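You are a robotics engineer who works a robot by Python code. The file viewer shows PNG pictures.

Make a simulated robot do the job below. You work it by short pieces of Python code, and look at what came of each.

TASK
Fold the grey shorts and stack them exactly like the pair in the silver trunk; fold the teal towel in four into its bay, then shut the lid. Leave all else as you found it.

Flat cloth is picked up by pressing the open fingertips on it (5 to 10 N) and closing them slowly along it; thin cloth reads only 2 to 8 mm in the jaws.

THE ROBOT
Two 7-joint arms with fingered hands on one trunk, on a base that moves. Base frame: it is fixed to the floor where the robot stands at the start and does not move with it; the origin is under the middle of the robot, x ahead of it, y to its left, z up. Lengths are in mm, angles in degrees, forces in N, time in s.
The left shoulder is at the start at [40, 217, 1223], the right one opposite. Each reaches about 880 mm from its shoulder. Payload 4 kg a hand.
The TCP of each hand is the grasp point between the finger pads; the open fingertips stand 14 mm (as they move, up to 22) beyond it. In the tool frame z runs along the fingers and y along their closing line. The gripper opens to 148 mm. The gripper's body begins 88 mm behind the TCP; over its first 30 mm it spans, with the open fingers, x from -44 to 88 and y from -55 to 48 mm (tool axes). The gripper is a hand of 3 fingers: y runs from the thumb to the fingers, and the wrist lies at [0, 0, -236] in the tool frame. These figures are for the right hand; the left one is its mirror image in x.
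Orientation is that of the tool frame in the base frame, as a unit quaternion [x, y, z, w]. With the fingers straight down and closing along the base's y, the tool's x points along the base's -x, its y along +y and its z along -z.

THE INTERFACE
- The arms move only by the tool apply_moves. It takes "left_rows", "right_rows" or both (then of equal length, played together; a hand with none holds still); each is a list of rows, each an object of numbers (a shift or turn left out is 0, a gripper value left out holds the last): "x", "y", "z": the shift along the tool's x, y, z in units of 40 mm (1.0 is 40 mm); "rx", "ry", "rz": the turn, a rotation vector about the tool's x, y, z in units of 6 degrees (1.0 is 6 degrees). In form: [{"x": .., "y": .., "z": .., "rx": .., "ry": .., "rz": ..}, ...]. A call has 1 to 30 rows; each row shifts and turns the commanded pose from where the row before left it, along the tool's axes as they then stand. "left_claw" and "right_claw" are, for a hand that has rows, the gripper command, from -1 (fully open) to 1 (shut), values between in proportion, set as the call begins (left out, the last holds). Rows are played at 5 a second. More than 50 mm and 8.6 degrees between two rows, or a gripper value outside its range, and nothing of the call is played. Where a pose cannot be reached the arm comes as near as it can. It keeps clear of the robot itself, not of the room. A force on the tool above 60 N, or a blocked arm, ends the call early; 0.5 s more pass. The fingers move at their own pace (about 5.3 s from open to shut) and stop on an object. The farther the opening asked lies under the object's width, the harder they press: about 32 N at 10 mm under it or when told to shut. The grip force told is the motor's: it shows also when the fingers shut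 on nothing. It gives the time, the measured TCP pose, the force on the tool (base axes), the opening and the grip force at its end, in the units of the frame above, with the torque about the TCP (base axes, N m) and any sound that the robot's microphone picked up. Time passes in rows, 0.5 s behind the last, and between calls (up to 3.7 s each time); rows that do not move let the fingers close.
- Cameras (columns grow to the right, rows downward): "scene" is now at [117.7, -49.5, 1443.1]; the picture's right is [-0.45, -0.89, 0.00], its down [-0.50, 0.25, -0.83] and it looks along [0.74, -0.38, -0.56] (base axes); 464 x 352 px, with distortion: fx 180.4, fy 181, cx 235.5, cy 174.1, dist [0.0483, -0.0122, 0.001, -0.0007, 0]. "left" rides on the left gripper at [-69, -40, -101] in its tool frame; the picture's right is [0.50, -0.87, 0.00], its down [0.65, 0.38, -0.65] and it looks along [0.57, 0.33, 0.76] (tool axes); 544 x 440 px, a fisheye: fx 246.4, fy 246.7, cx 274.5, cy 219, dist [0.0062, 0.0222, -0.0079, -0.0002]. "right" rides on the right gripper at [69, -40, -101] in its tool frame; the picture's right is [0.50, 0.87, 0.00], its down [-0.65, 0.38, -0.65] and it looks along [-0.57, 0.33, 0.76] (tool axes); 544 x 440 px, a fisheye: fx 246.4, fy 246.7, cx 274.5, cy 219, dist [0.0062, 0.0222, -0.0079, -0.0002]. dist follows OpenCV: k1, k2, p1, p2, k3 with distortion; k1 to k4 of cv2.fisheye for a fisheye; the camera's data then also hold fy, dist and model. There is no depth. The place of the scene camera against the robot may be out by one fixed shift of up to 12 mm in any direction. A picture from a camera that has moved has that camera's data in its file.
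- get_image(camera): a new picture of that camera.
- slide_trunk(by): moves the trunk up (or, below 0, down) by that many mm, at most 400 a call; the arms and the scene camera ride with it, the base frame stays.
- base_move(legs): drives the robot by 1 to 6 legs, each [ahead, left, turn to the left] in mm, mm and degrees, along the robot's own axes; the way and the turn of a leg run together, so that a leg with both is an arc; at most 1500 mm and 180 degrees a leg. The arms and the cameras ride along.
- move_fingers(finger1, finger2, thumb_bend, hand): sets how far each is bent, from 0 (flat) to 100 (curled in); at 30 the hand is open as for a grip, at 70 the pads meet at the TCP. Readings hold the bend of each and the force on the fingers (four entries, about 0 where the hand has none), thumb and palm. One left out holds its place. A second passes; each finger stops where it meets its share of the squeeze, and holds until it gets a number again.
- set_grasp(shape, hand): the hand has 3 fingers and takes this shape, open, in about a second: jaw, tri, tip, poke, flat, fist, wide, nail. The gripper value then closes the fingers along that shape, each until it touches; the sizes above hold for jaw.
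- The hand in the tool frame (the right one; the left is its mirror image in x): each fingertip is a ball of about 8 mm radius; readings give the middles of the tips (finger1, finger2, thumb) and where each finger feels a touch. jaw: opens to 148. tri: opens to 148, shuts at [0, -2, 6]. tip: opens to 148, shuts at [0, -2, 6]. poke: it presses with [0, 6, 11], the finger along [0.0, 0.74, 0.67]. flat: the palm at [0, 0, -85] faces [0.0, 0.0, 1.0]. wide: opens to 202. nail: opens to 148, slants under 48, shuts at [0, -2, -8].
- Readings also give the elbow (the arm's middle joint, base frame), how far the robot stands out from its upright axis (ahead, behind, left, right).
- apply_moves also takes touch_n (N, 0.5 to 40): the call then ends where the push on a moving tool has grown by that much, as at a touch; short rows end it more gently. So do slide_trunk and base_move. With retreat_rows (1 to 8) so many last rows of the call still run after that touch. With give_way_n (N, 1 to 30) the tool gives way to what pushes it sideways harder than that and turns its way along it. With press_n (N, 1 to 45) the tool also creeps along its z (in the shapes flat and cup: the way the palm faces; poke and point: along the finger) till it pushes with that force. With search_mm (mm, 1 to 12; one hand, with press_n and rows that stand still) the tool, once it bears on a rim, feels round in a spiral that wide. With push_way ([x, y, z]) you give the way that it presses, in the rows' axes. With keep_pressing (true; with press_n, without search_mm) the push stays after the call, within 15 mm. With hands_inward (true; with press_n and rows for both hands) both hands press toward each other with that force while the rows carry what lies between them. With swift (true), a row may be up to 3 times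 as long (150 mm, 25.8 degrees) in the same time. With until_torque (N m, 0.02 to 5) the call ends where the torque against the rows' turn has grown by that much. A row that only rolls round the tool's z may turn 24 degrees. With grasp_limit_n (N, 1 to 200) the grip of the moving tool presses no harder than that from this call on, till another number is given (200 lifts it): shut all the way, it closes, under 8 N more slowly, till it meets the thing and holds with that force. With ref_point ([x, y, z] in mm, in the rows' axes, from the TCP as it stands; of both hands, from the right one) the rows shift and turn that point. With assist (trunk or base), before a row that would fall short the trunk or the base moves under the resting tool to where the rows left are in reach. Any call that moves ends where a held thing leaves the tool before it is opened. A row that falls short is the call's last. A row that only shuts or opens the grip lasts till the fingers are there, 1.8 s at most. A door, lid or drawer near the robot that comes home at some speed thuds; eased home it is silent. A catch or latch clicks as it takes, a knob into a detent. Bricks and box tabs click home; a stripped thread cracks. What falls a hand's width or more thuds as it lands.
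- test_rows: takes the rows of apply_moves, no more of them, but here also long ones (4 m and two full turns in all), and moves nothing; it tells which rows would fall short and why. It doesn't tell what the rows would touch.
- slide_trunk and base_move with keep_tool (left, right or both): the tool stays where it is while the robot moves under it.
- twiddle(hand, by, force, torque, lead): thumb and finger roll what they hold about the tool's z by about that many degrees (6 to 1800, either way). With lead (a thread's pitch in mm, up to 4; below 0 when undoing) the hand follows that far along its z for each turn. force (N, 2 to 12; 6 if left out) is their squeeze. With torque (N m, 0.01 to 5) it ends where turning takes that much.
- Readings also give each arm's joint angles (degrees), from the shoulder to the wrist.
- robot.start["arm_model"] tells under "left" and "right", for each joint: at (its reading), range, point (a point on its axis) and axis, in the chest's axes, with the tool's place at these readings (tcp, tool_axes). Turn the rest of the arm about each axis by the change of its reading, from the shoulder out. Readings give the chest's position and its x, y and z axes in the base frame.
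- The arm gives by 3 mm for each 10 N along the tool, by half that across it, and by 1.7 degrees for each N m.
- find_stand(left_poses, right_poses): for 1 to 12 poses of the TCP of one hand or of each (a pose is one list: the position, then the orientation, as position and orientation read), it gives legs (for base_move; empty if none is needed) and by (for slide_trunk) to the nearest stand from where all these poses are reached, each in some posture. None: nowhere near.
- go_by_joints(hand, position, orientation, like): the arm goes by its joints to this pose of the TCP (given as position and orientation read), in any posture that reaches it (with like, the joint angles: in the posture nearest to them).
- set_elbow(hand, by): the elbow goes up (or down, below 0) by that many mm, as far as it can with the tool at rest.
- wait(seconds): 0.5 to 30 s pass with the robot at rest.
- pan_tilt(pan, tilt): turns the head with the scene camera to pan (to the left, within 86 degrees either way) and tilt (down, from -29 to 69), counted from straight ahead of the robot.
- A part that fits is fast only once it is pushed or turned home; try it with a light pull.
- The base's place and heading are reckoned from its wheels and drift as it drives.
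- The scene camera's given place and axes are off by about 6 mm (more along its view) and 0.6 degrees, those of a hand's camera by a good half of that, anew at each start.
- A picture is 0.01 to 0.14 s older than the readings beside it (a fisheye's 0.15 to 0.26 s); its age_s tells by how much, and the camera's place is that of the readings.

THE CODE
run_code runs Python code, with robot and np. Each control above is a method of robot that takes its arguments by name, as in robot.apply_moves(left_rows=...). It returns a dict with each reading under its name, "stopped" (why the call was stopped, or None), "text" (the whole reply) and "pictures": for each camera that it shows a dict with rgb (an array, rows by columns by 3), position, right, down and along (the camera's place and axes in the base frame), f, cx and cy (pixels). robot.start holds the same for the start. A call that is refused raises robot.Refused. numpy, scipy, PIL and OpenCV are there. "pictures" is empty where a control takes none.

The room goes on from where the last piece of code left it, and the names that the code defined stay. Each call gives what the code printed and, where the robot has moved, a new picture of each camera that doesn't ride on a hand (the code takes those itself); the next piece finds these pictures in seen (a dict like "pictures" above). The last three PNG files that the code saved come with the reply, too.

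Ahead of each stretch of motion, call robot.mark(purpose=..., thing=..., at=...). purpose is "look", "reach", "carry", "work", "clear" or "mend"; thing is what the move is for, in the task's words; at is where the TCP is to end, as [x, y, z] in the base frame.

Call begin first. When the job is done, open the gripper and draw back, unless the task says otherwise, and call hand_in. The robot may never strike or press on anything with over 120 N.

Request:
begin()

```text
The code runs in /workdir/runs/start0.
t: 0.0
left_position: [452.5, -17.7, 1245.3]
left_orientation: [-0.001, 1.0, 0.001, 0.001]
left_contact_force: [0.0, 0.0, 0.0]
left_wrist_torque: [0.0, 0.0, 0.0]
left_opening: 147.9
left_finger_force: 0.1
left_shape: jaw
left_bend: [30.0, 30.0, 30.0]
left_finger forces: [0.0, 0.0, 0.0, 0.0, 0.1, 0.1]
left_fingertips: [[-71.0, 40.9, 6.3], [71.1, 41.2, 5.9], [0.6, -82.0, 5.4]]
left_joint angles: [121.7, 8.1, -88.6, 79.5, -104.3, 125.6, -59.5]
left_elbow: [351.0, 238.0, 1416.0]
right_position: [332.0, -403.0, 1265.4]
right_orientation: [0.002, 1.0, 0.002, 0.001]
right_contact_force: [0.0, 0.0, 0.0]
right_wrist_torque: [0.0, 0.0, 0.0]
right_opening: 147.9
right_finger_force: 0.1
right_shape: jaw
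right_bend: [30.0, 30.0, 30.0]
right_finger forces: [0.0, 0.0, 0.0, 0.1, 0.0, 0.0]
right_fingertips: [[70.9, 41.0, 5.8], [-71.7, 40.5, 6.9], [-0.9, -81.7, 6.0]]
right_joint angles: [-3.3, 123.7, 28.1, 105.9, -93.8, 124.1, 76.0]
right_elbow: [79.0, -512.0, 1436.0]
trunk travel left (down, up): [-394.0, 112.0]
robot x, y, heading: [-0.8, -1.3, 0.2]
stands out: [550.0, 280.0, 300.0, 600.0]
chest position: [4.4, -2.2, 1222.6]
chest axes: [[1.0, 0.0, -0.0036], [0.0, 1.0, 0.0018], [0.0036, -0.0018, 1.0]]
head pan, tilt: [-26.9, 33.5]
at 0 s; pictures: scene
```

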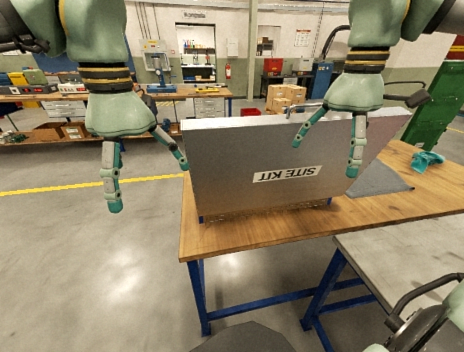

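```python
from PIL import Image
import json
def save(p,name,s=2):
    im=Image.fromarray(p['rgb']); im=im.resize((im.width*s,im.height*s),Image.LANCZOS); im.save(name)
print({k:v for k,v in robot.start.items() if k not in('pictures','text')})
for c in ['scene','left','right']:
    r=robot.get_image(camera=c)
    print(r.keys())
    p=r['pictures'][c]
    print({k:v for k,v in p.items() if k!='rgb'})
    save(p,c+'.png',3 if c=='scene' else 2)
```

```text
{'stopped': None, 't': 0.0, 'left_position': [452.5, -17.7, 1245.3], 'left_orientation': [-0.001, 1.0, 0.001, 0.001], 'left_contact_force': [0.0, 0.0, 0.0], 'left_wrist_torque': [0.0, 0.0, 0.0], 'left_opening': 147.9, 'left_finger_force': 0.1, 'left_shape': 'jaw', 'left_bend': [30.0, 30.0, 30.0], 'left_finger forces': [0.0, 0.0, 0.0, 0.0, 0.1, 0.1], 'left_fingertips': [[-71.0, 40.9, 6.3], [71.1, 41.2, 5.9], [0.6, -82.0, 5.4]], 'left_joint angles': [121.7, 8.1, -88.6, 79.5, -104.3, 125.6, -59.5], 'left_elbow': [351.0, 238.0, 1416.0], 'right_position': [332.0, -403.0, 1265.4], 'right_orientation': [0.002, 1.0, 0.002, 0.001], 'right_contact_force': [0.0, 0.0, 0.0], 'right_wrist_torque': [0.0, 0.0, 0.0], 'right_opening': 147.9, 'right_finger_force': 0.1, 'right_shape': 'jaw', 'right_bend': [30.0, 30.0, 30.0], 'right_finger forces': [0.0, 0.0, 0.0, 0.1, 0.0, 0.0], 'right_fingertips': [[70.9, 41.0, 5.8], [-71.7, 40.5, 6.9], [-0.9, -81.7, 6.0]], 'right_joint angles': [-3.3, 123.7, 28.1, 105.9, -93.8, 124.1, 76.0], 'right_elbow': [79.0, -512.0, 1436.0], 'trunk travel left (down, up)': [-394.0, 112.0], 'robot x, y, heading': [-0.8, -1.3, 0.2], 'stands out': [550.0, 280.0, 300.0, 600.0], 'chest position': [4.4, -2.2, 1222.6], 'chest axes': [[1.0, 0.0, -0.0036], [0.0, 1.0, 0.0018], [0.0036, -0.0018, 1.0]], 'head pan, tilt': [-26.9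, 33.5], 'arm_model': {'left': {'at': [121.72, 8.09, -88.59, 79.51, -104.28, 125.64, -59.48], 'range': [[-66.0, 170.0], [-23.0, 147.0], [-147.0, 147.0], [2.0, 144.0], [-164.0, 164.0], [-164.0, 164.0], [-172.0, 172.0]], 'point': [[35.6, 148.6, 0.7], [35.6, 218.8, 0.6], [127.7, 234.3, 57.9], [345.7, 240.8, 194.6], [392.9, 166.2, 226.5], [441.5, -12.7, 262.5], [442.0, -12.8, 207.5]], 'axis': [[0.0, -1.0, 0.0018], [-0.5288, 0.0016, 0.8488], [-0.8403, -0.1417, -0.5233], [0.5316, -0.0259, -0.8466], [-0.2577, 0.9472, -0.1908], [0.4347, 0.7475, 0.5023], [-0.0083, 0.002, 1.0]], 'slides': [False, False, False, False, False, False, False], 'tcp': [443.5, -13.2, 26.8], 'tool_axes': [[-1.0, -0.0013, -0.0083], [-0.0013, 1.0, -0.002], [0.0083, -0.002, -1.0]]}, 'right': {'at': [-3.32, 123.73, 28.13, 105.87, -93.84, 124.07, 75.99], 'range': [[-66.0, 170.0], [-23.0, 147.0], [-147.0, 147.0], [2.0, 144.0], [-164.0, 164.0], [-164.0, 164.0], [-172.0, 172.0]], 'point': [[35.6, -144.2, 1.2], [35.6, -214.3, 1.3], [38.9, -305.3, 62.3], [73.7, -509.8, 214.7], [158.4, -489.1, 249.4], [320.7, -398.5, 283.1], [321.2, -398.4, 228.1]], 'axis': [[0.0, -1.0, 0.0018], [-0.9985, 0.0001, 0.0543], [0.0301, -0.8307, 0.5559], [-0.431, 0.491, 0.757], [0.8592, 0.4796, 0.1781], [0.2166, 0.8397, -0.498], [0.0095, 0.0002, -1.0]], 'slides': [False, False, False, False, False, False, False], 'tcp': [322.9, -398.4, 47.4], 'tool_axes': [[-1.0, 0.0027, -0.0095], [0.0027, 1.0, 0.0002], [0.0095, 0.0002, -1.0]]}}}
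dict_keys(['stopped', 'text', 'taken', 'pictures'])
{'position': array([ 117.7,  -49.5, 1443.1]), 'right': array([-0.4519, -0.8921,  0.    ]), 'down': array([-0.4956,  0.2511, -0.8315]), 'along': array([ 0.7417, -0.3758, -0.5556]), 'f': 180.4, 'cx': 235.5, 'cy': 174.1, 'fy': 181.0, 'dist': array([ 0.0483, -0.0122,  0.001 , -0.0007,  0.    ]), 'model': 'radial', 'age_s': 0.029}
dict_keys(['stopped', 'text', 'taken', 'pictures'])
{'position': array([ 521.4,  -56.8, 1347. ]), 'right': array([-0.4991, -0.8666, -0.0012]), 'down': array([-0.6562,  0.377 ,  0.6537]), 'along': array([-0.566 ,  0.3271, -0.7567]), 'f': 246.4, 'cx': 274.5, 'cy': 219.0, 'fy': 246.7, 'dist': array([ 0.0062,  0.0222, -0.0079, -0.0002]), 'model': 'fisheye', 'age_s': 0.19}
dict_keys(['stopped', 'text', 'taken', 'pictures'])
{'position': array([ 262.9, -442.5, 1365.6]), 'right': array([-0.4973,  0.8676,  0.0018]), 'down': array([0.6552, 0.3742, 0.6563]), 'along': array([ 0.5687,  0.3275, -0.7546]), 'f': 246.4, 'cx': 274.5, 'cy': 219.0, 'fy': 246.7, 'dist': array([ 0.0062,  0.0222, -0.0079, -0.0002]), 'model': 'fisheye', 'age_s': 0.218}
at 0 s; pictures: scene.png, left.png, right.png
```

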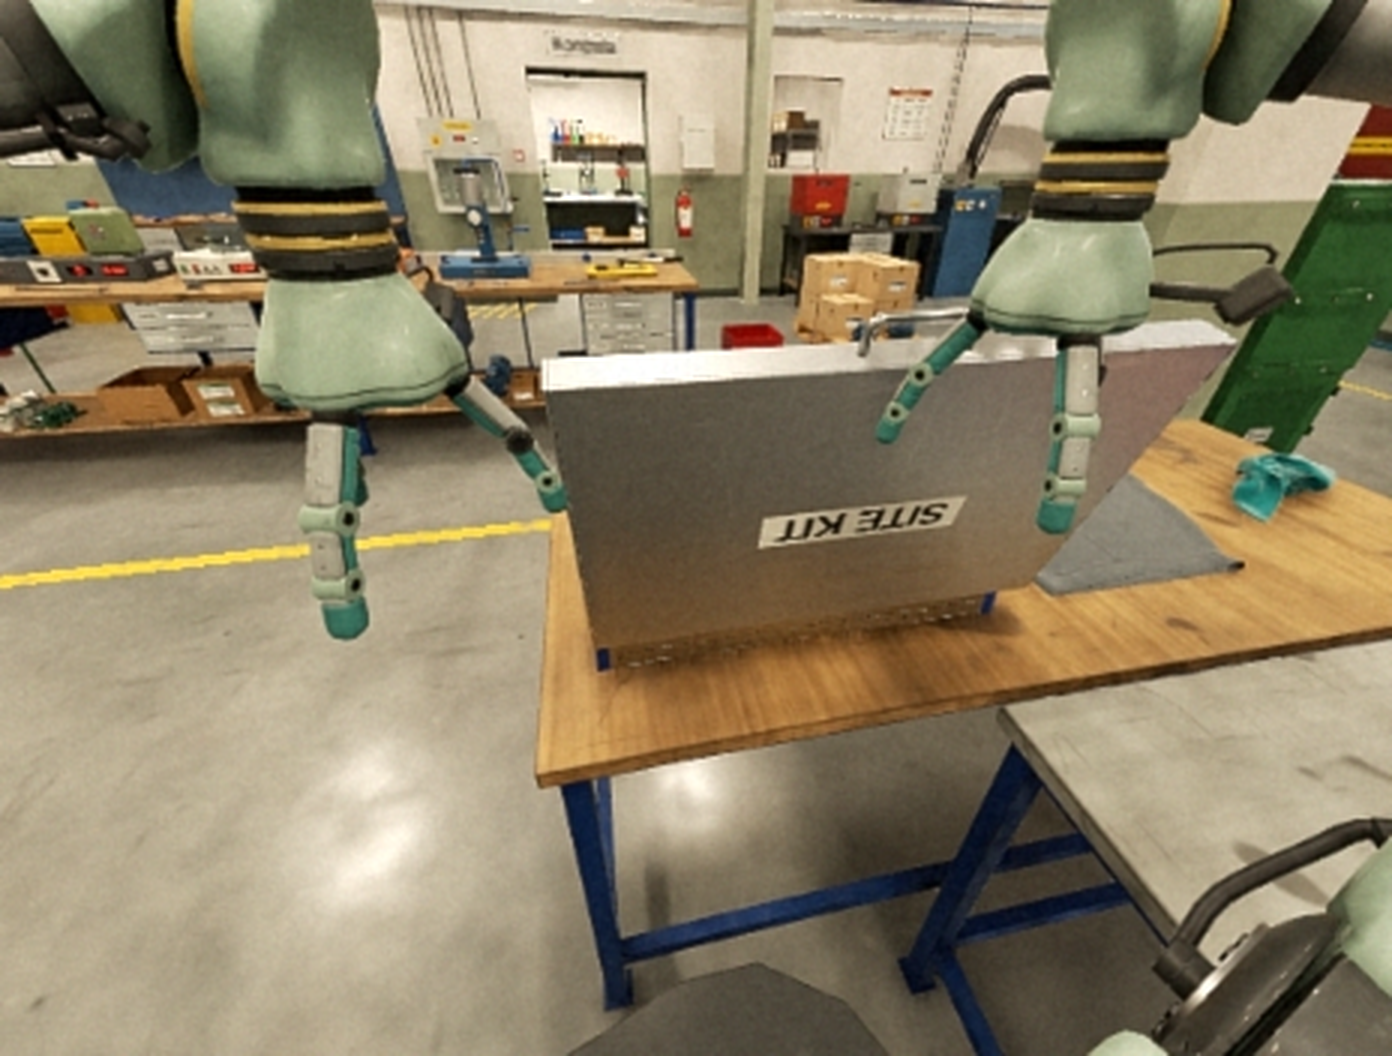

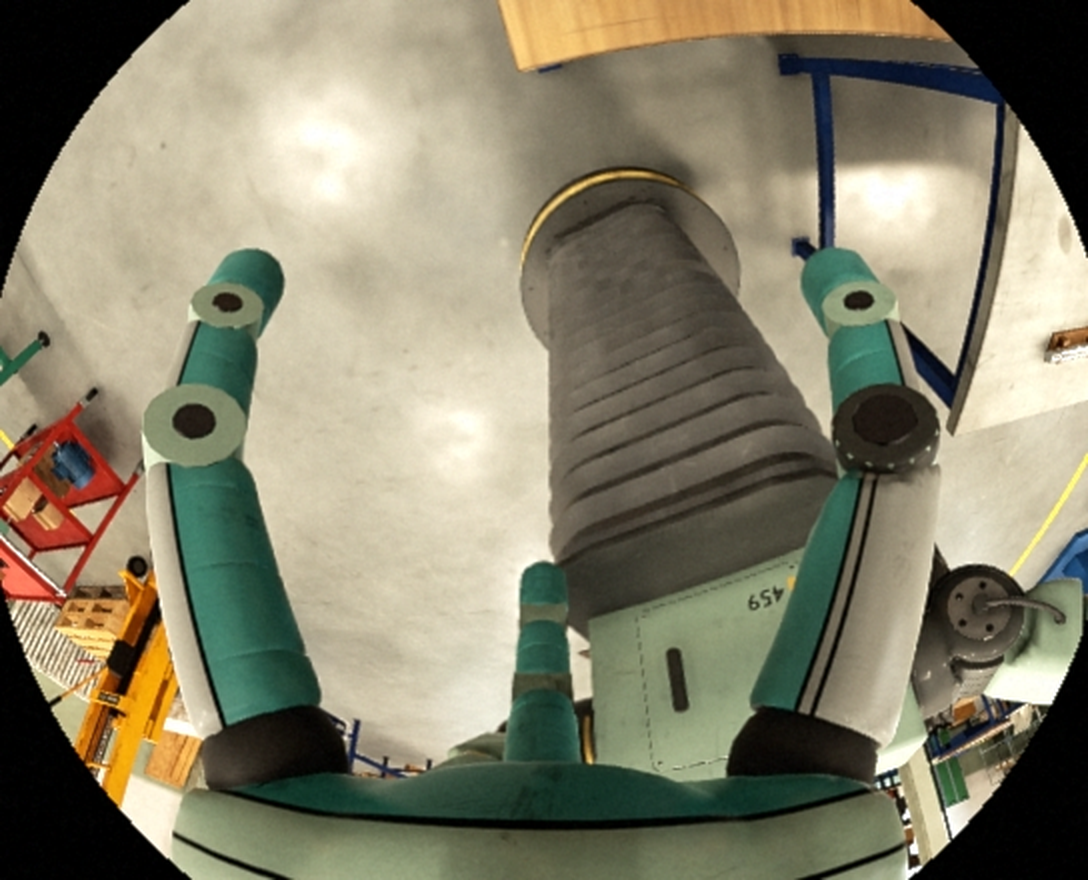

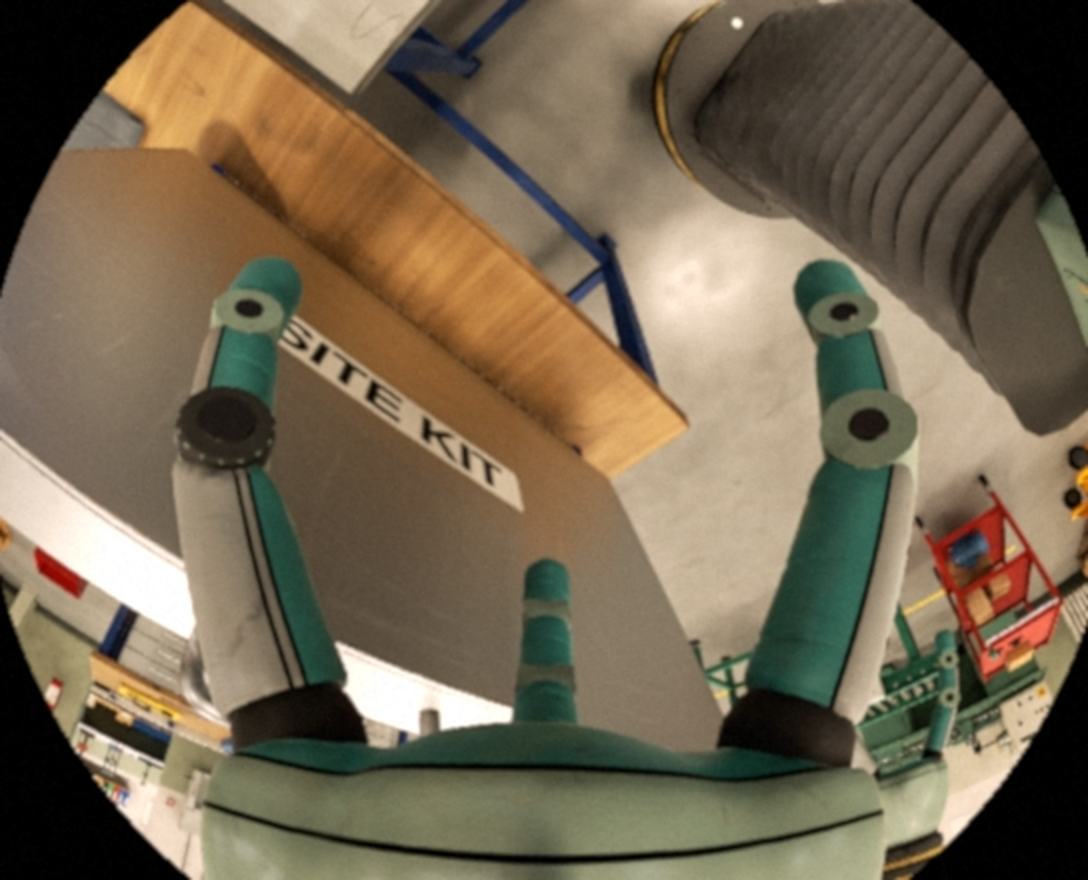

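```python
import cv2
from scipy.spatial.transform import Rotation as Rot
np.set_printoptions(precision=1,suppress=True,linewidth=160)
def K(p): return np.array([[p['f'],0,p['cx']],[0,p.get('fy',p['f']),p['cy']],[0,0,1.]])
def Rc(p):
    M=np.array([p['right'],p['down'],p['along']]).T
    u,s,vt=np.linalg.svd(M); return u@vt
def ray(p,uv):
    pt=np.array(uv,float).reshape(-1,1,2)
    if p['model']=='fisheye':
        x=(pt[:,0,0]-p['cx'])/p['f']; y=(pt[:,0,1]-p['cy'])/p['fy']
        rd=np.hypot(x,y); th=rd.copy(); k=p['dist']
        for i in range(20):
            f=th*(1+k[0]*th**2+k[1]*th**4+k[2]*th**6+k[3]*th**8)-rd
            df=1+3*k[0]*th**2+5*k[1]*th**4+7*k[2]*th**6+9*k[3]*th**8
            th=th-f/df
        s=np.sin(th)/np.maximum(rd,1e-9)
        d=np.stack([x*s,y*s,np.cos(th)],1)
    else:
        n=cv2.undistortPointsIter(pt,K(p),np.array(p['dist']),None,None,(3,100,1e-9)).reshape(-1,2)
        d=np.c_[n,np.ones(len(n))]; d/=np.linalg.norm(d,axis=1)[:,None]
    d=d@Rc(p).T
    return d[0] if np.ndim(uv)==1 else d
def proj(p,X):
    X=np.array(X,float); one=X.ndim==1
    c=(X.reshape(-1,3)-p['position'])@Rc(p)
    if p['model']=='fisheye':
        r=np.hypot(c[:,0],c[:,1]); th=np.arctan2(r,c[:,2]); k=p['dist']
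        td=th*(1+k[0]*th**2+k[1]*th**4+k[2]*th**6+k[3]*th**8)
        td=np.where(th>1.6,10,td)
        s=td/np.maximum(r,1e-9); x=c[:,0]*s;y=c[:,1]*s
    else:
        z=np.maximum(c[:,2],1e-3); x=c[:,0]/z;y=c[:,1]/z; r2=x*x+y*y; k=p['dist']
        bad=(r2>3.2)|(c[:,2]<=0)
        f=1+k[0]*r2+k[1]*r2**2+k[4]*r2**3
        x,y=x*f+2*k[2]*x*y+k[3]*(r2+2*x*x), y*f+k[2]*(r2+2*y*y)+2*k[3]*x*y
        x=np.where(bad,100,x)
    o=np.stack([x*p['f']+p['cx'],y*p['fy']+p['cy']],1)
    return o[0] if one else o
def onz(p,uv,z):
    d=ray(p,uv); t=(z-p['position'][2])/d[...,2]
    return p['position']+d*np.array(t)[...,None]
def tri(obs):
    A=np.zeros((3,3));b=np.zeros(3)
    for p,uv in obs:
        d=ray(p,uv);M=np.eye(3)-np.outer(d,d);A+=M;b+=M@p['position']
    X=np.linalg.solve(A,b)
    return X,[round(float(np.linalg.norm(np.cross(X-p['position'],ray(p,uv)))),1) for p,uv in obs]
def U(u,v,s): return [(u+.5)/s-.5,(v+.5)/s-.5]
def pic(c): return robot.get_image(camera=c)['pictures'][c]
S0,L0,R0=pic('scene'),pic('left'),pic('right')
print(tri([(S0,U(538,775,3)),(R0,U(688,425,2)),(L0,U(518,70,2))]))
print(tri([(S0,U(1000,708,3)),(R0,U(352,92,2))]))
for z in [800,850]:
  for n,uv in dict(c=(538,775),far=(553,515),r=(1391,625),farr=(1195,420),towel=(1280,485),sh1=(1040,582),sh2=(1243,565),sh3=(1135,475),tr1=(603,670),tr2=(988,613)).items():
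    print(z,n,onz(S0,U(*uv,3),z))
print('floor',onz(S0,U(620,1005,3),0),onz(S0,U(915,985,3),0))
```

```text
(array([551.4, -39.5, 820. ]), [2.3, 1.9, 2.5])
(array([ 363.7, -623.2,  820.8]), [5.1, 5.1])
800 c [568.1 -39.9 800. ]
800 far [1157.5 -198.8  800. ]
800 r [  214.7 -1339.6   800. ]
800 farr [  819.6 -1978.5   800. ]
800 towel [  523.2 -1734.2   800. ]
800 sh1 [ 533.  -937.5  800. ]
800 sh2 [  401.5 -1313.8   800. ]
800 sh3 [  698.6 -1496.8   800. ]
800 tr1 [ 691.9 -162.8  800. ]
800 tr2 [ 517.5 -786.3  800. ]
850 c [533.1 -40.7 850. ]
850 far [1076.7 -187.2  850. ]
850 r [  207.2 -1239.3   850. ]
850 farr [  765.  -1828.5   850. ]
850 towel [  491.6 -1603.2   850. ]
850 sh1 [ 500.7 -868.4  850. ]
850 sh2 [  379.5 -1215.5   850. ]
850 sh3 [  653.4 -1384.3   850. ]
850 tr1 [ 647.3 -154.   850. ]
850 tr2 [ 486.4 -729.   850. ]
floor [556.9 -73.    0. ] [ 310.7 -632.6    0. ]
at 0 s; pictures: none, as the robot has not moved
```

```python
def topview(p,z,o,ex,ey,W,H,res):
    # image col -> ex, row -> ey (mm), origin o
    u,v=np.meshgrid(np.arange(W)*res,np.arange(H)*res)
    X=np.array([o[0],o[1],z])+u[...,None]*np.array([*ex,0])+v[...,None]*np.array([*ey,0])
    q=proj(p,X.reshape(-1,3)).reshape(H,W,2).astype(np.float32)
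    return cv2.remap(p['rgb'],q[...,0],q[...,1],cv2.INTER_CUBIC)
im=topview(S0,0,(4500,2500),(0,-1),(-1,0),1200,1000,5).copy()
def P2(x,y): return (int((2500-y)/5),int((4500-x)/5))
for x in range(0,4501,500):
    cv2.line(im,P2(x,2500),P2(x,-3500),(255,255,255),1); cv2.putText(im,str(x),P2(x,2500),0,.5,(255,255,0))
for y in range(-3500,2501,500):
    cv2.line(im,P2(4500,y),P2(-500,y),(255,255,255),1); cv2.putText(im,str(y),P2(-400,y),0,.5,(255,255,0))
A=np.array([552,-40.]);eu=np.array([-.26,-.966]);ev=np.array([.966,-.26])
cs=[A,A+1800*eu,A+1800*eu+750*ev,A+750*ev]
cv2.polylines(im,[np.array([P2(*c) for c in cs])],True,(255,0,0),2)
Image.fromarray(im).save('floor.png')
print(tri([(S0,U(612,650,3)),(R0,U(578,450,2))]))
print(tri([(S0,U(757,548,3)),(R0,U(523,511,2))]))
print(tri([(S0,U(760,520,3)),(R0,U(515,470,2))]))
```

```text
(array([ 652. , -174.6,  863. ]), [9.5, 9.5])
(array([ 525.3, -312.1, 1101.2]), [11.2, 11.2])
(array([ 521.6, -327.9, 1104.8]), [17.0, 17.0])
at 0 s; pictures: floor.png
```

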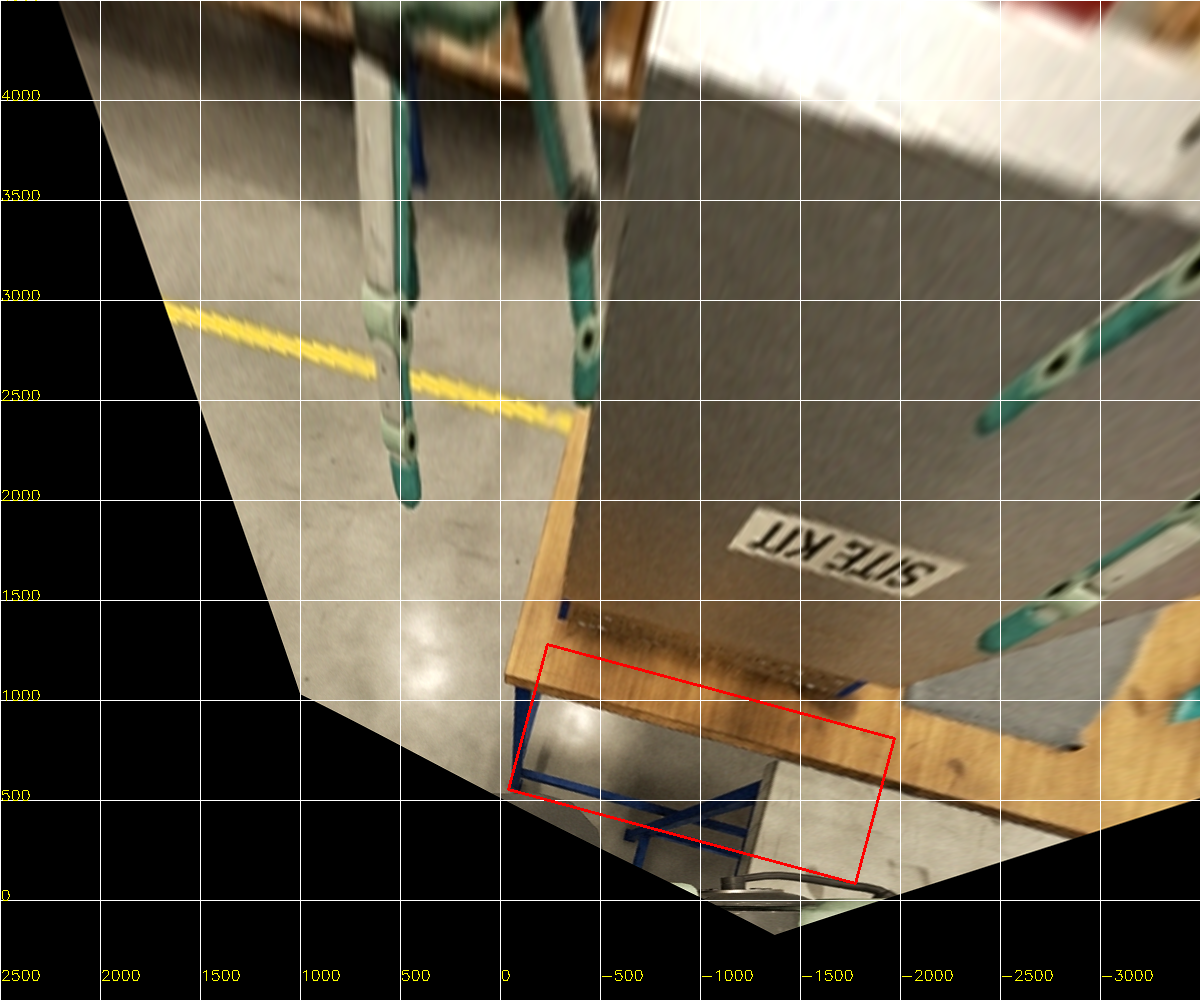

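```python
ims=[]
for p in (L0,R0):
    im=topview(p,0,(3000,3000),(0,-1),(-1,0),700,700,7).copy()
    P2=lambda x,y:(int((3000-y)/7),int((3000-x)/7))
    for x in range(-1500,3001,500):
        cv2.line(im,P2(x,3000),P2(x,-1900),(255,255,255),1); cv2.putText(im,str(x),P2(x,3000),0,.5,(255,255,0))
    for y in range(-1500,3001,500):
        cv2.line(im,P2(3000,y),P2(-1900,y),(255,255,255),1); cv2.putText(im,str(y),P2(-1800,y),0,.5,(255,255,0))
    cv2.polylines(im,[np.array([P2(*c) for c in cs])],True,(255,0,0),2)
    ims.append(im)
Image.fromarray(np.hstack(ims)).save('floor.png')
```

```text
at 0 s; pictures: floor.png
```

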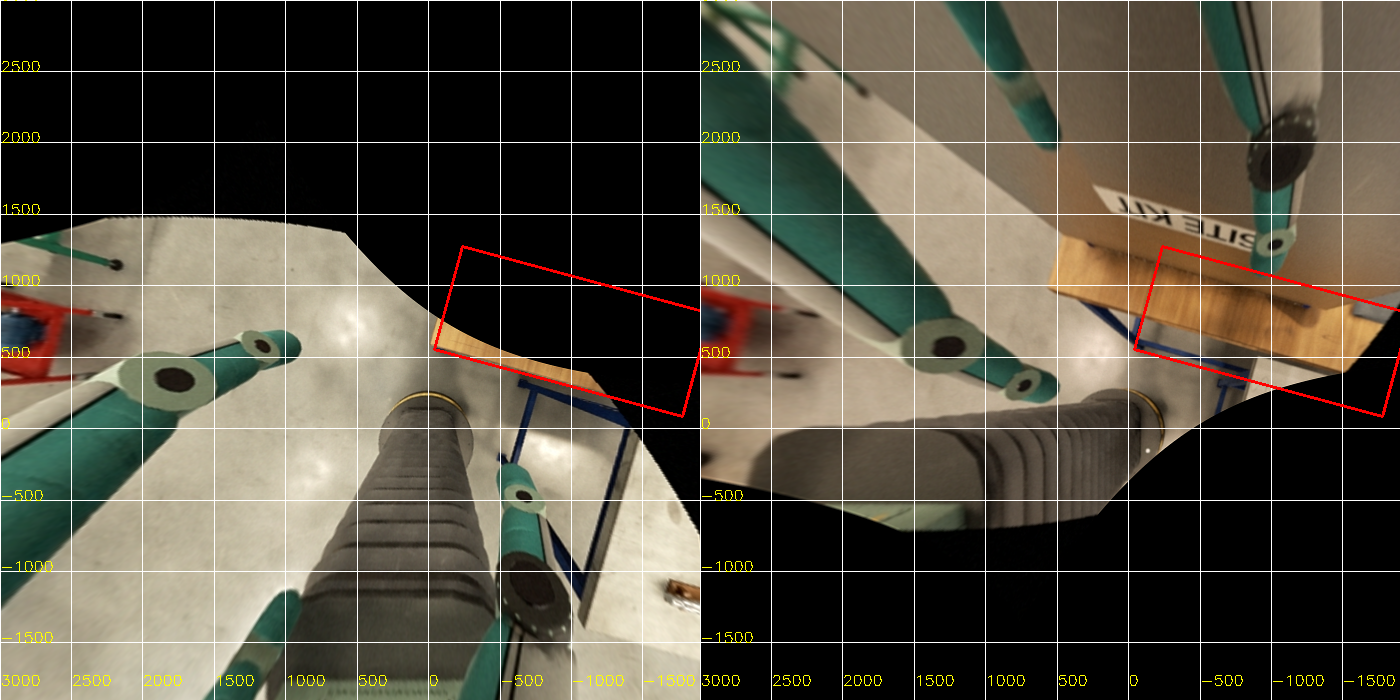

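```python
def sim(pose,legs,n=20):
    x,y,h=pose; out=[(x,y,h)]
    for a,l,t in legs:
        for i in range(n):
            hm=np.radians(h+t/n/2)
            x+=(a*np.cos(hm)-l*np.sin(hm))/n; y+=(a*np.sin(hm)+l*np.cos(hm))/n; h+=t/n; out.append((x,y,h))
    return np.array(out)
def leg_to(p0,p1):
    t=p1[2]-p0[2]; hm=np.radians(p0[2]+t/2); d=np.array(p1[:2])-np.array(p0[:2])
    k=1 if abs(t)<1e-6 else np.radians(t/2)/np.sin(np.radians(t/2))
    return [float(k*(d[0]*np.cos(hm)+d[1]*np.sin(hm))),float(k*(-d[0]*np.sin(hm)+d[1]*np.cos(hm))),float(t)]
W=[(0,0,0),(120,560,-25),(1050,700,-90),(1600,250,-135)]
legs=[leg_to(W[i],W[i+1]) for i in range(len(W)-1)]
print(legs)
tr=sim(W[0],legs,6)
for x,y,h in tr:
    c,s=np.cos(np.radians(h)),np.sin(np.radians(h))
    o=[]
    for q in [(0,0),(411,-403),(330,-490),(530,-18),(79,-600)]:
        w=np.array([x+c*q[0]-s*q[1],y+s*q[0]+c*q[1]])-A
        o.append((int(w@eu),int(w@ev)))
    print(int(x),int(y),int(h),o)
```

```text
[[-4.082975159688671, 577.2669436861821, -25.0], [402.8731404002437, 907.4620680656667, -65.0], [210.64225710153573, 698.1472836971118, -45.0]]
0 0 0 [(104, -543), (387, -41), (492, -97), (-15, -26), (663, -311)]
2 96 -4 [(11, -565), (329, -85), (430, -149), (-71, -41), (585, -374)]
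12 191 -8 [(-83, -581), (268, -125), (364, -196), (-128, -52), (503, -432)]
29 286 -12 [(-179, -589), (204, -161), (295, -238), (-185, -59), (416, -484)]
52 379 -16 [(-275, -591), (138, -191), (223, -275), (-243, -61), (326, -529)]
83 471 -20 [(-371, -585), (70, -217), (148, -306), (-300, -60), (233, -567)]
120 560 -25 [(-467, -573), (0, -237), (72, -332), (-358, -54), (137, -599)]
254 656 -35 [(-595, -468), (-72, -227), (-20, -333), (-390, 20), (-6, -607)]
404 725 -46 [(-701, -341), (-142, -202), (-111, -317), (-408, 100), (-149, -588)]
565 765 -57 [(-782, -196), (-207, -165), (-197, -283), (-410, 182), (-285, -543)]
730 775 -68 [(-833, -39), (-263, -116), (-276, -234), (-398, 263), (-411, -473)]
894 752 -79 [(-854, 124), (-309, -58), (-343, -172), (-370, 340), (-521, -380)]
1051 700 -90 [(-845, 289), (-343, 7), (-398, -97), (-328, 410), (-612, -269)]
1165 657 -97 [(-833, 410), (-372, 65), (-441, -31), (-305, 462), (-676, -173)]
1272 600 -105 [(-806, 529), (-394, 126), (-475, 39), (-275, 512), (-726, -70)]
1371 529 -112 [(-763, 643), (-408, 190), (-499, 114), (-240, 556), (-762, 37)]
1460 446 -120 [(-706, 750), (-413, 255), (-513, 192), (-198, 596), (-784, 150)]
1537 353 -127 [(-635, 849), (-409, 320), (-517, 270), (-152, 630), (-792, 264)]
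1601 250 -135 [(-553, 938), (-397, 384), (-511, 349), (-102, 658), (-784, 379)]
at 0 s; pictures: none, as the robot has not moved
```

```python
def brief(r):
    ks=['stopped','t','left_position','left_orientation','left_contact_force','left_opening','right_position','right_orientation','right_contact_force','right_opening','robot x, y, heading','chest position','head pan, tilt']
    for k in ks:
        if k in r: print(k,r[k])
robot.mark(purpose='reach',thing='the front of the silver trunk',at=[1270,-60,1245])
r=robot.base_move(legs=legs)
print(r['text'])
S1=pic('scene'); save(S1,'scene.png',3)
```

```text
t: 12.2
left_position: [1251.2, -31.0, 1245.3]
left_orientation: [0.918, 0.396, 0.0, 0.001]
left_contact_force: [-0.2, -0.4, -0.4]
left_wrist_torque: [0.07, -0.02, 0.02]
left_opening: 147.9
left_finger_force: 0.1
left_shape: jaw
left_bend: [30.0, 30.0, 30.0]
left_finger forces: [0.1, 0.0, 0.1, 0.0, 0.1, 0.0]
left_fingertips: [[-71.0, 40.9, 6.3], [71.1, 41.2, 5.9], [0.6, -82.0, 5.4]]
left_joint angles: [121.8, 8.1, -88.7, 79.4, -104.3, 125.7, -59.7]
left_elbow: [1506.0, -132.0, 1417.0]
right_position: [1054.4, 321.7, 1265.7]
right_orientation: [0.919, 0.394, 0.0, 0.002]
right_contact_force: [-0.1, 0.5, 0.5]
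right_wrist_torque: [-0.1, -0.01, 0.03]
right_opening: 147.9
right_finger_force: 0.1
right_shape: jaw
right_bend: [30.0, 30.0, 30.0]
right_finger forces: [0.1, 0.1, 0.1, 0.0, 0.1, 0.0]
right_fingertips: [[70.9, 41.0, 5.8], [-71.7, 40.5, 6.9], [-0.9, -81.7, 6.0]]
right_joint angles: [-3.4, 123.8, 28.2, 105.8, -93.8, 124.0, 76.0]
right_elbow: [1148.9, 581.0, 1436.0]
trunk travel left (down, up): [-394.0, 112.0]
robot x, y, heading: [1574.6, 286.8, -133.3]
stands out: [550.0, 280.0, 300.0, 590.0]
chest position: [1570.6, 283.9, 1222.6]
chest axes: [[-0.6882, -0.7255, -0.0039], [0.7255, -0.6882, 0.001], [-0.0034, -0.0021, 1.0]]
head pan, tilt: [-26.9, 33.5]
cut short: leg 2
at 12 s; pictures: scene, scene.png
```

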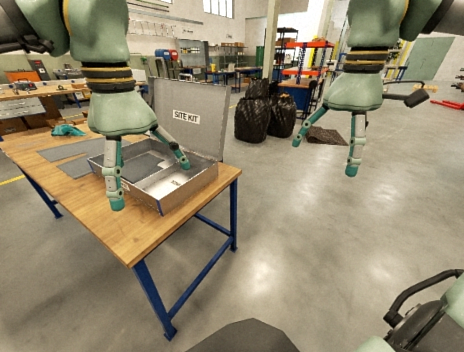

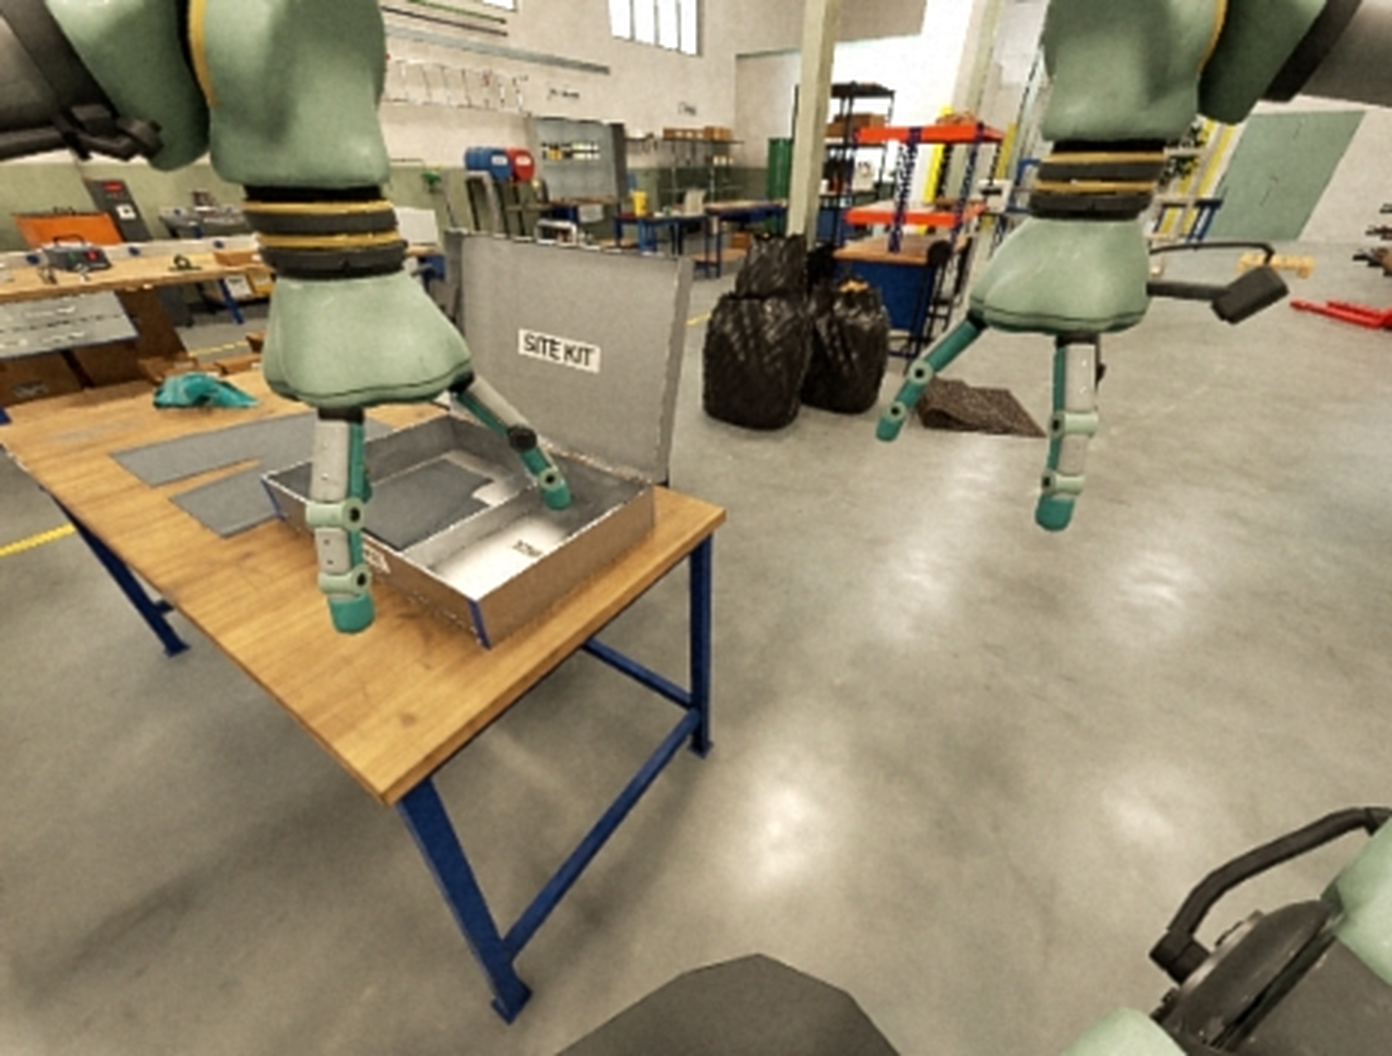

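```python
print({k:v for k,v in r.items() if k not in('pictures','text') and not k.startswith(('left','right'))})
L1,R1=pic('left'),pic('right'); save(L1,'left.png'); save(R1,'right.png')
for n,uv in dict(A=(725,510),B=(386,795),C=(0,428),trFR=(490,648),trBR=(655,520),towel=(200,400),s1=(110,456),s2=(150,487),s3=(170,498),s4=(222,537),crotch=(260,460)).items():
    X=onz(S1,U(*uv,3),820); w=X[:2]-A; print(n,X,int(w@eu),int(w@ev))
```

```text
{'stopped': None, 't': 12.2, 'trunk travel left (down, up)': [-394.0, 112.0], 'robot x, y, heading': [1574.6, 286.8, -133.3], 'stands out': [550.0, 280.0, 300.0, 590.0], 'chest position': [1570.6, 283.9, 1222.6], 'chest axes': [[-0.6882, -0.7255, -0.0039], [0.7255, -0.6882, 0.001], [-0.0034, -0.0021, 1.0]], 'head pan, tilt': [-26.9, 33.5], 'cut short': 'leg 2'}
A [518.6 -61.  820. ] 28 -26
B [1242.  -241.1  820. ] 14 718
C [  780.6 -1991.9   820. ] 1826 728
trFR [1014.1 -277.3  820. ] 109 508
trBR [ 605.  -186.6  820. ] 127 89
towel [  465.9 -1728.9   820. ] 1653 355
s1 [  789.8 -1541.6   820. ] 1388 620
s2 [  857.8 -1288.5   820. ] 1126 619
s3 [  875.1 -1198.    820. ] 1034 613
s4 [ 940.7 -949.5  820. ] 777 611
crotch [  684.9 -1195.5   820. ] 1081 428
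at 12 s; pictures: left.png, right.png
```

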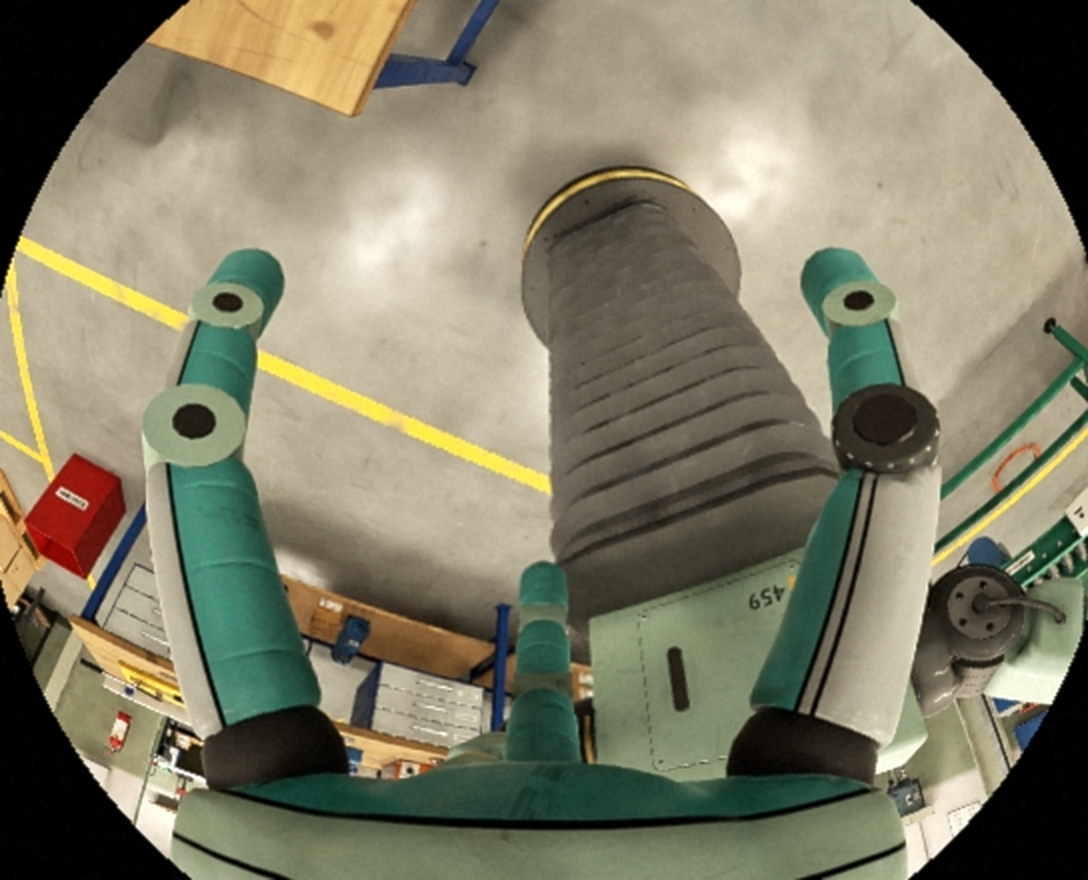

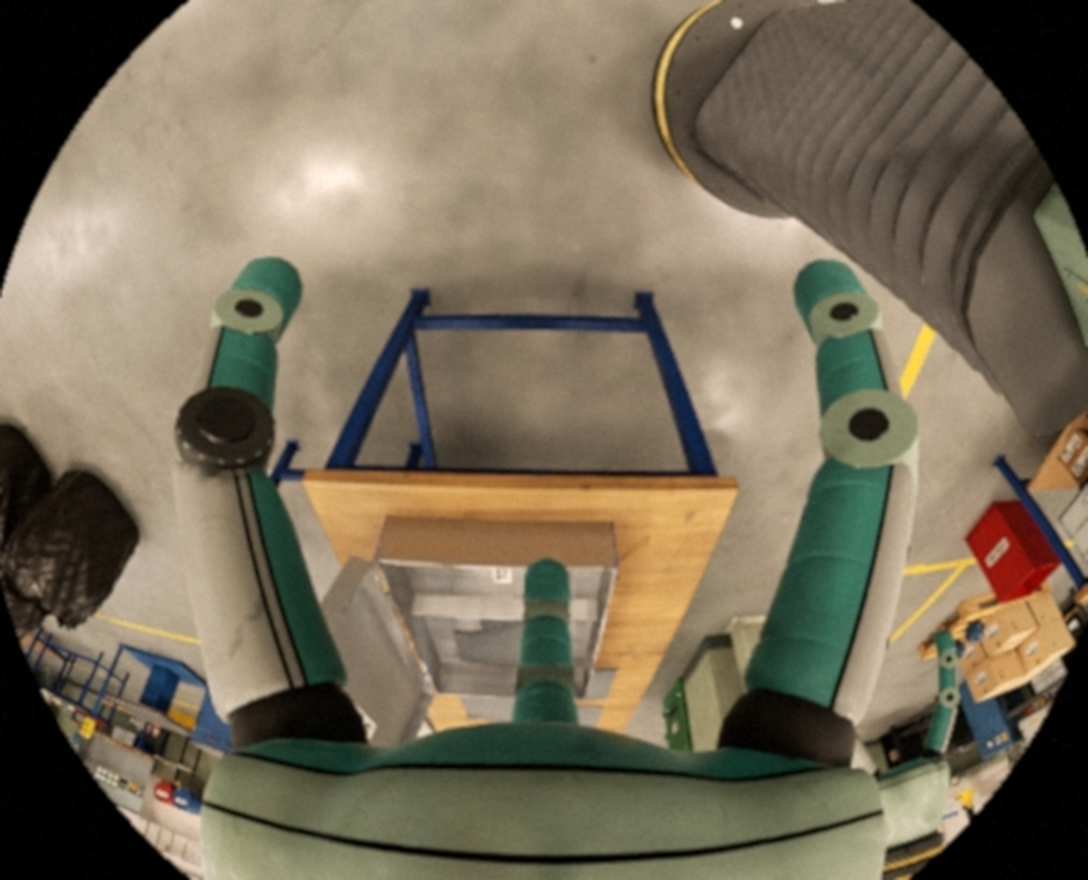

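```python
def tb(u,v): return A+u*eu+v*ev
cur=r['robot x, y, heading']
W=[cur,(*tb(-60,1130),-172),(*tb(560,1040),-194.8)]
legs=[leg_to(W[i],W[i+1]) for i in range(len(W)-1)]
print(legs)
robot.mark(purpose='reach',thing='the front of the silver trunk',at=[*tb(540,590),1245])
r=robot.base_move(legs=legs); brief(r); print(r.get('cut short'))
robot.mark(purpose='look',thing='the pair in the silver trunk',at=r['left_position'])
r=robot.pan_tilt(pan=0,tilt=52)
S2=pic('scene'); save(S2,'scene.png',3)
L2,R2=pic('left'),pic('right'); save(L2,'left.png'); save(R2,'right.png')
```

```text
[[186.89801944557547, 548.9807391141736, -38.69999999999999], [214.98690814982382, 593.1290033190811, -22.80000000000001]]
stopped None
t 19.3
left_position [977.1, -709.6, 1244.9]
left_orientation [0.992, -0.125, 0.0, 0.001]
left_contact_force [0.3, 0.4, -0.1]
left_opening 147.9
right_position [1190.5, -366.2, 1265.7]
right_orientation [0.992, -0.127, 0.0, 0.002]
right_contact_force [0.2, 0.0, 0.2]
right_opening 147.9
robot x, y, heading [1415.1, -839.2, 165.7]
chest position [1407.9, -835.9, 1222.6]
head pan, tilt [-26.9, 33.5]
None
at 21 s; pictures: scene, scene.png, left.png, right.png
```

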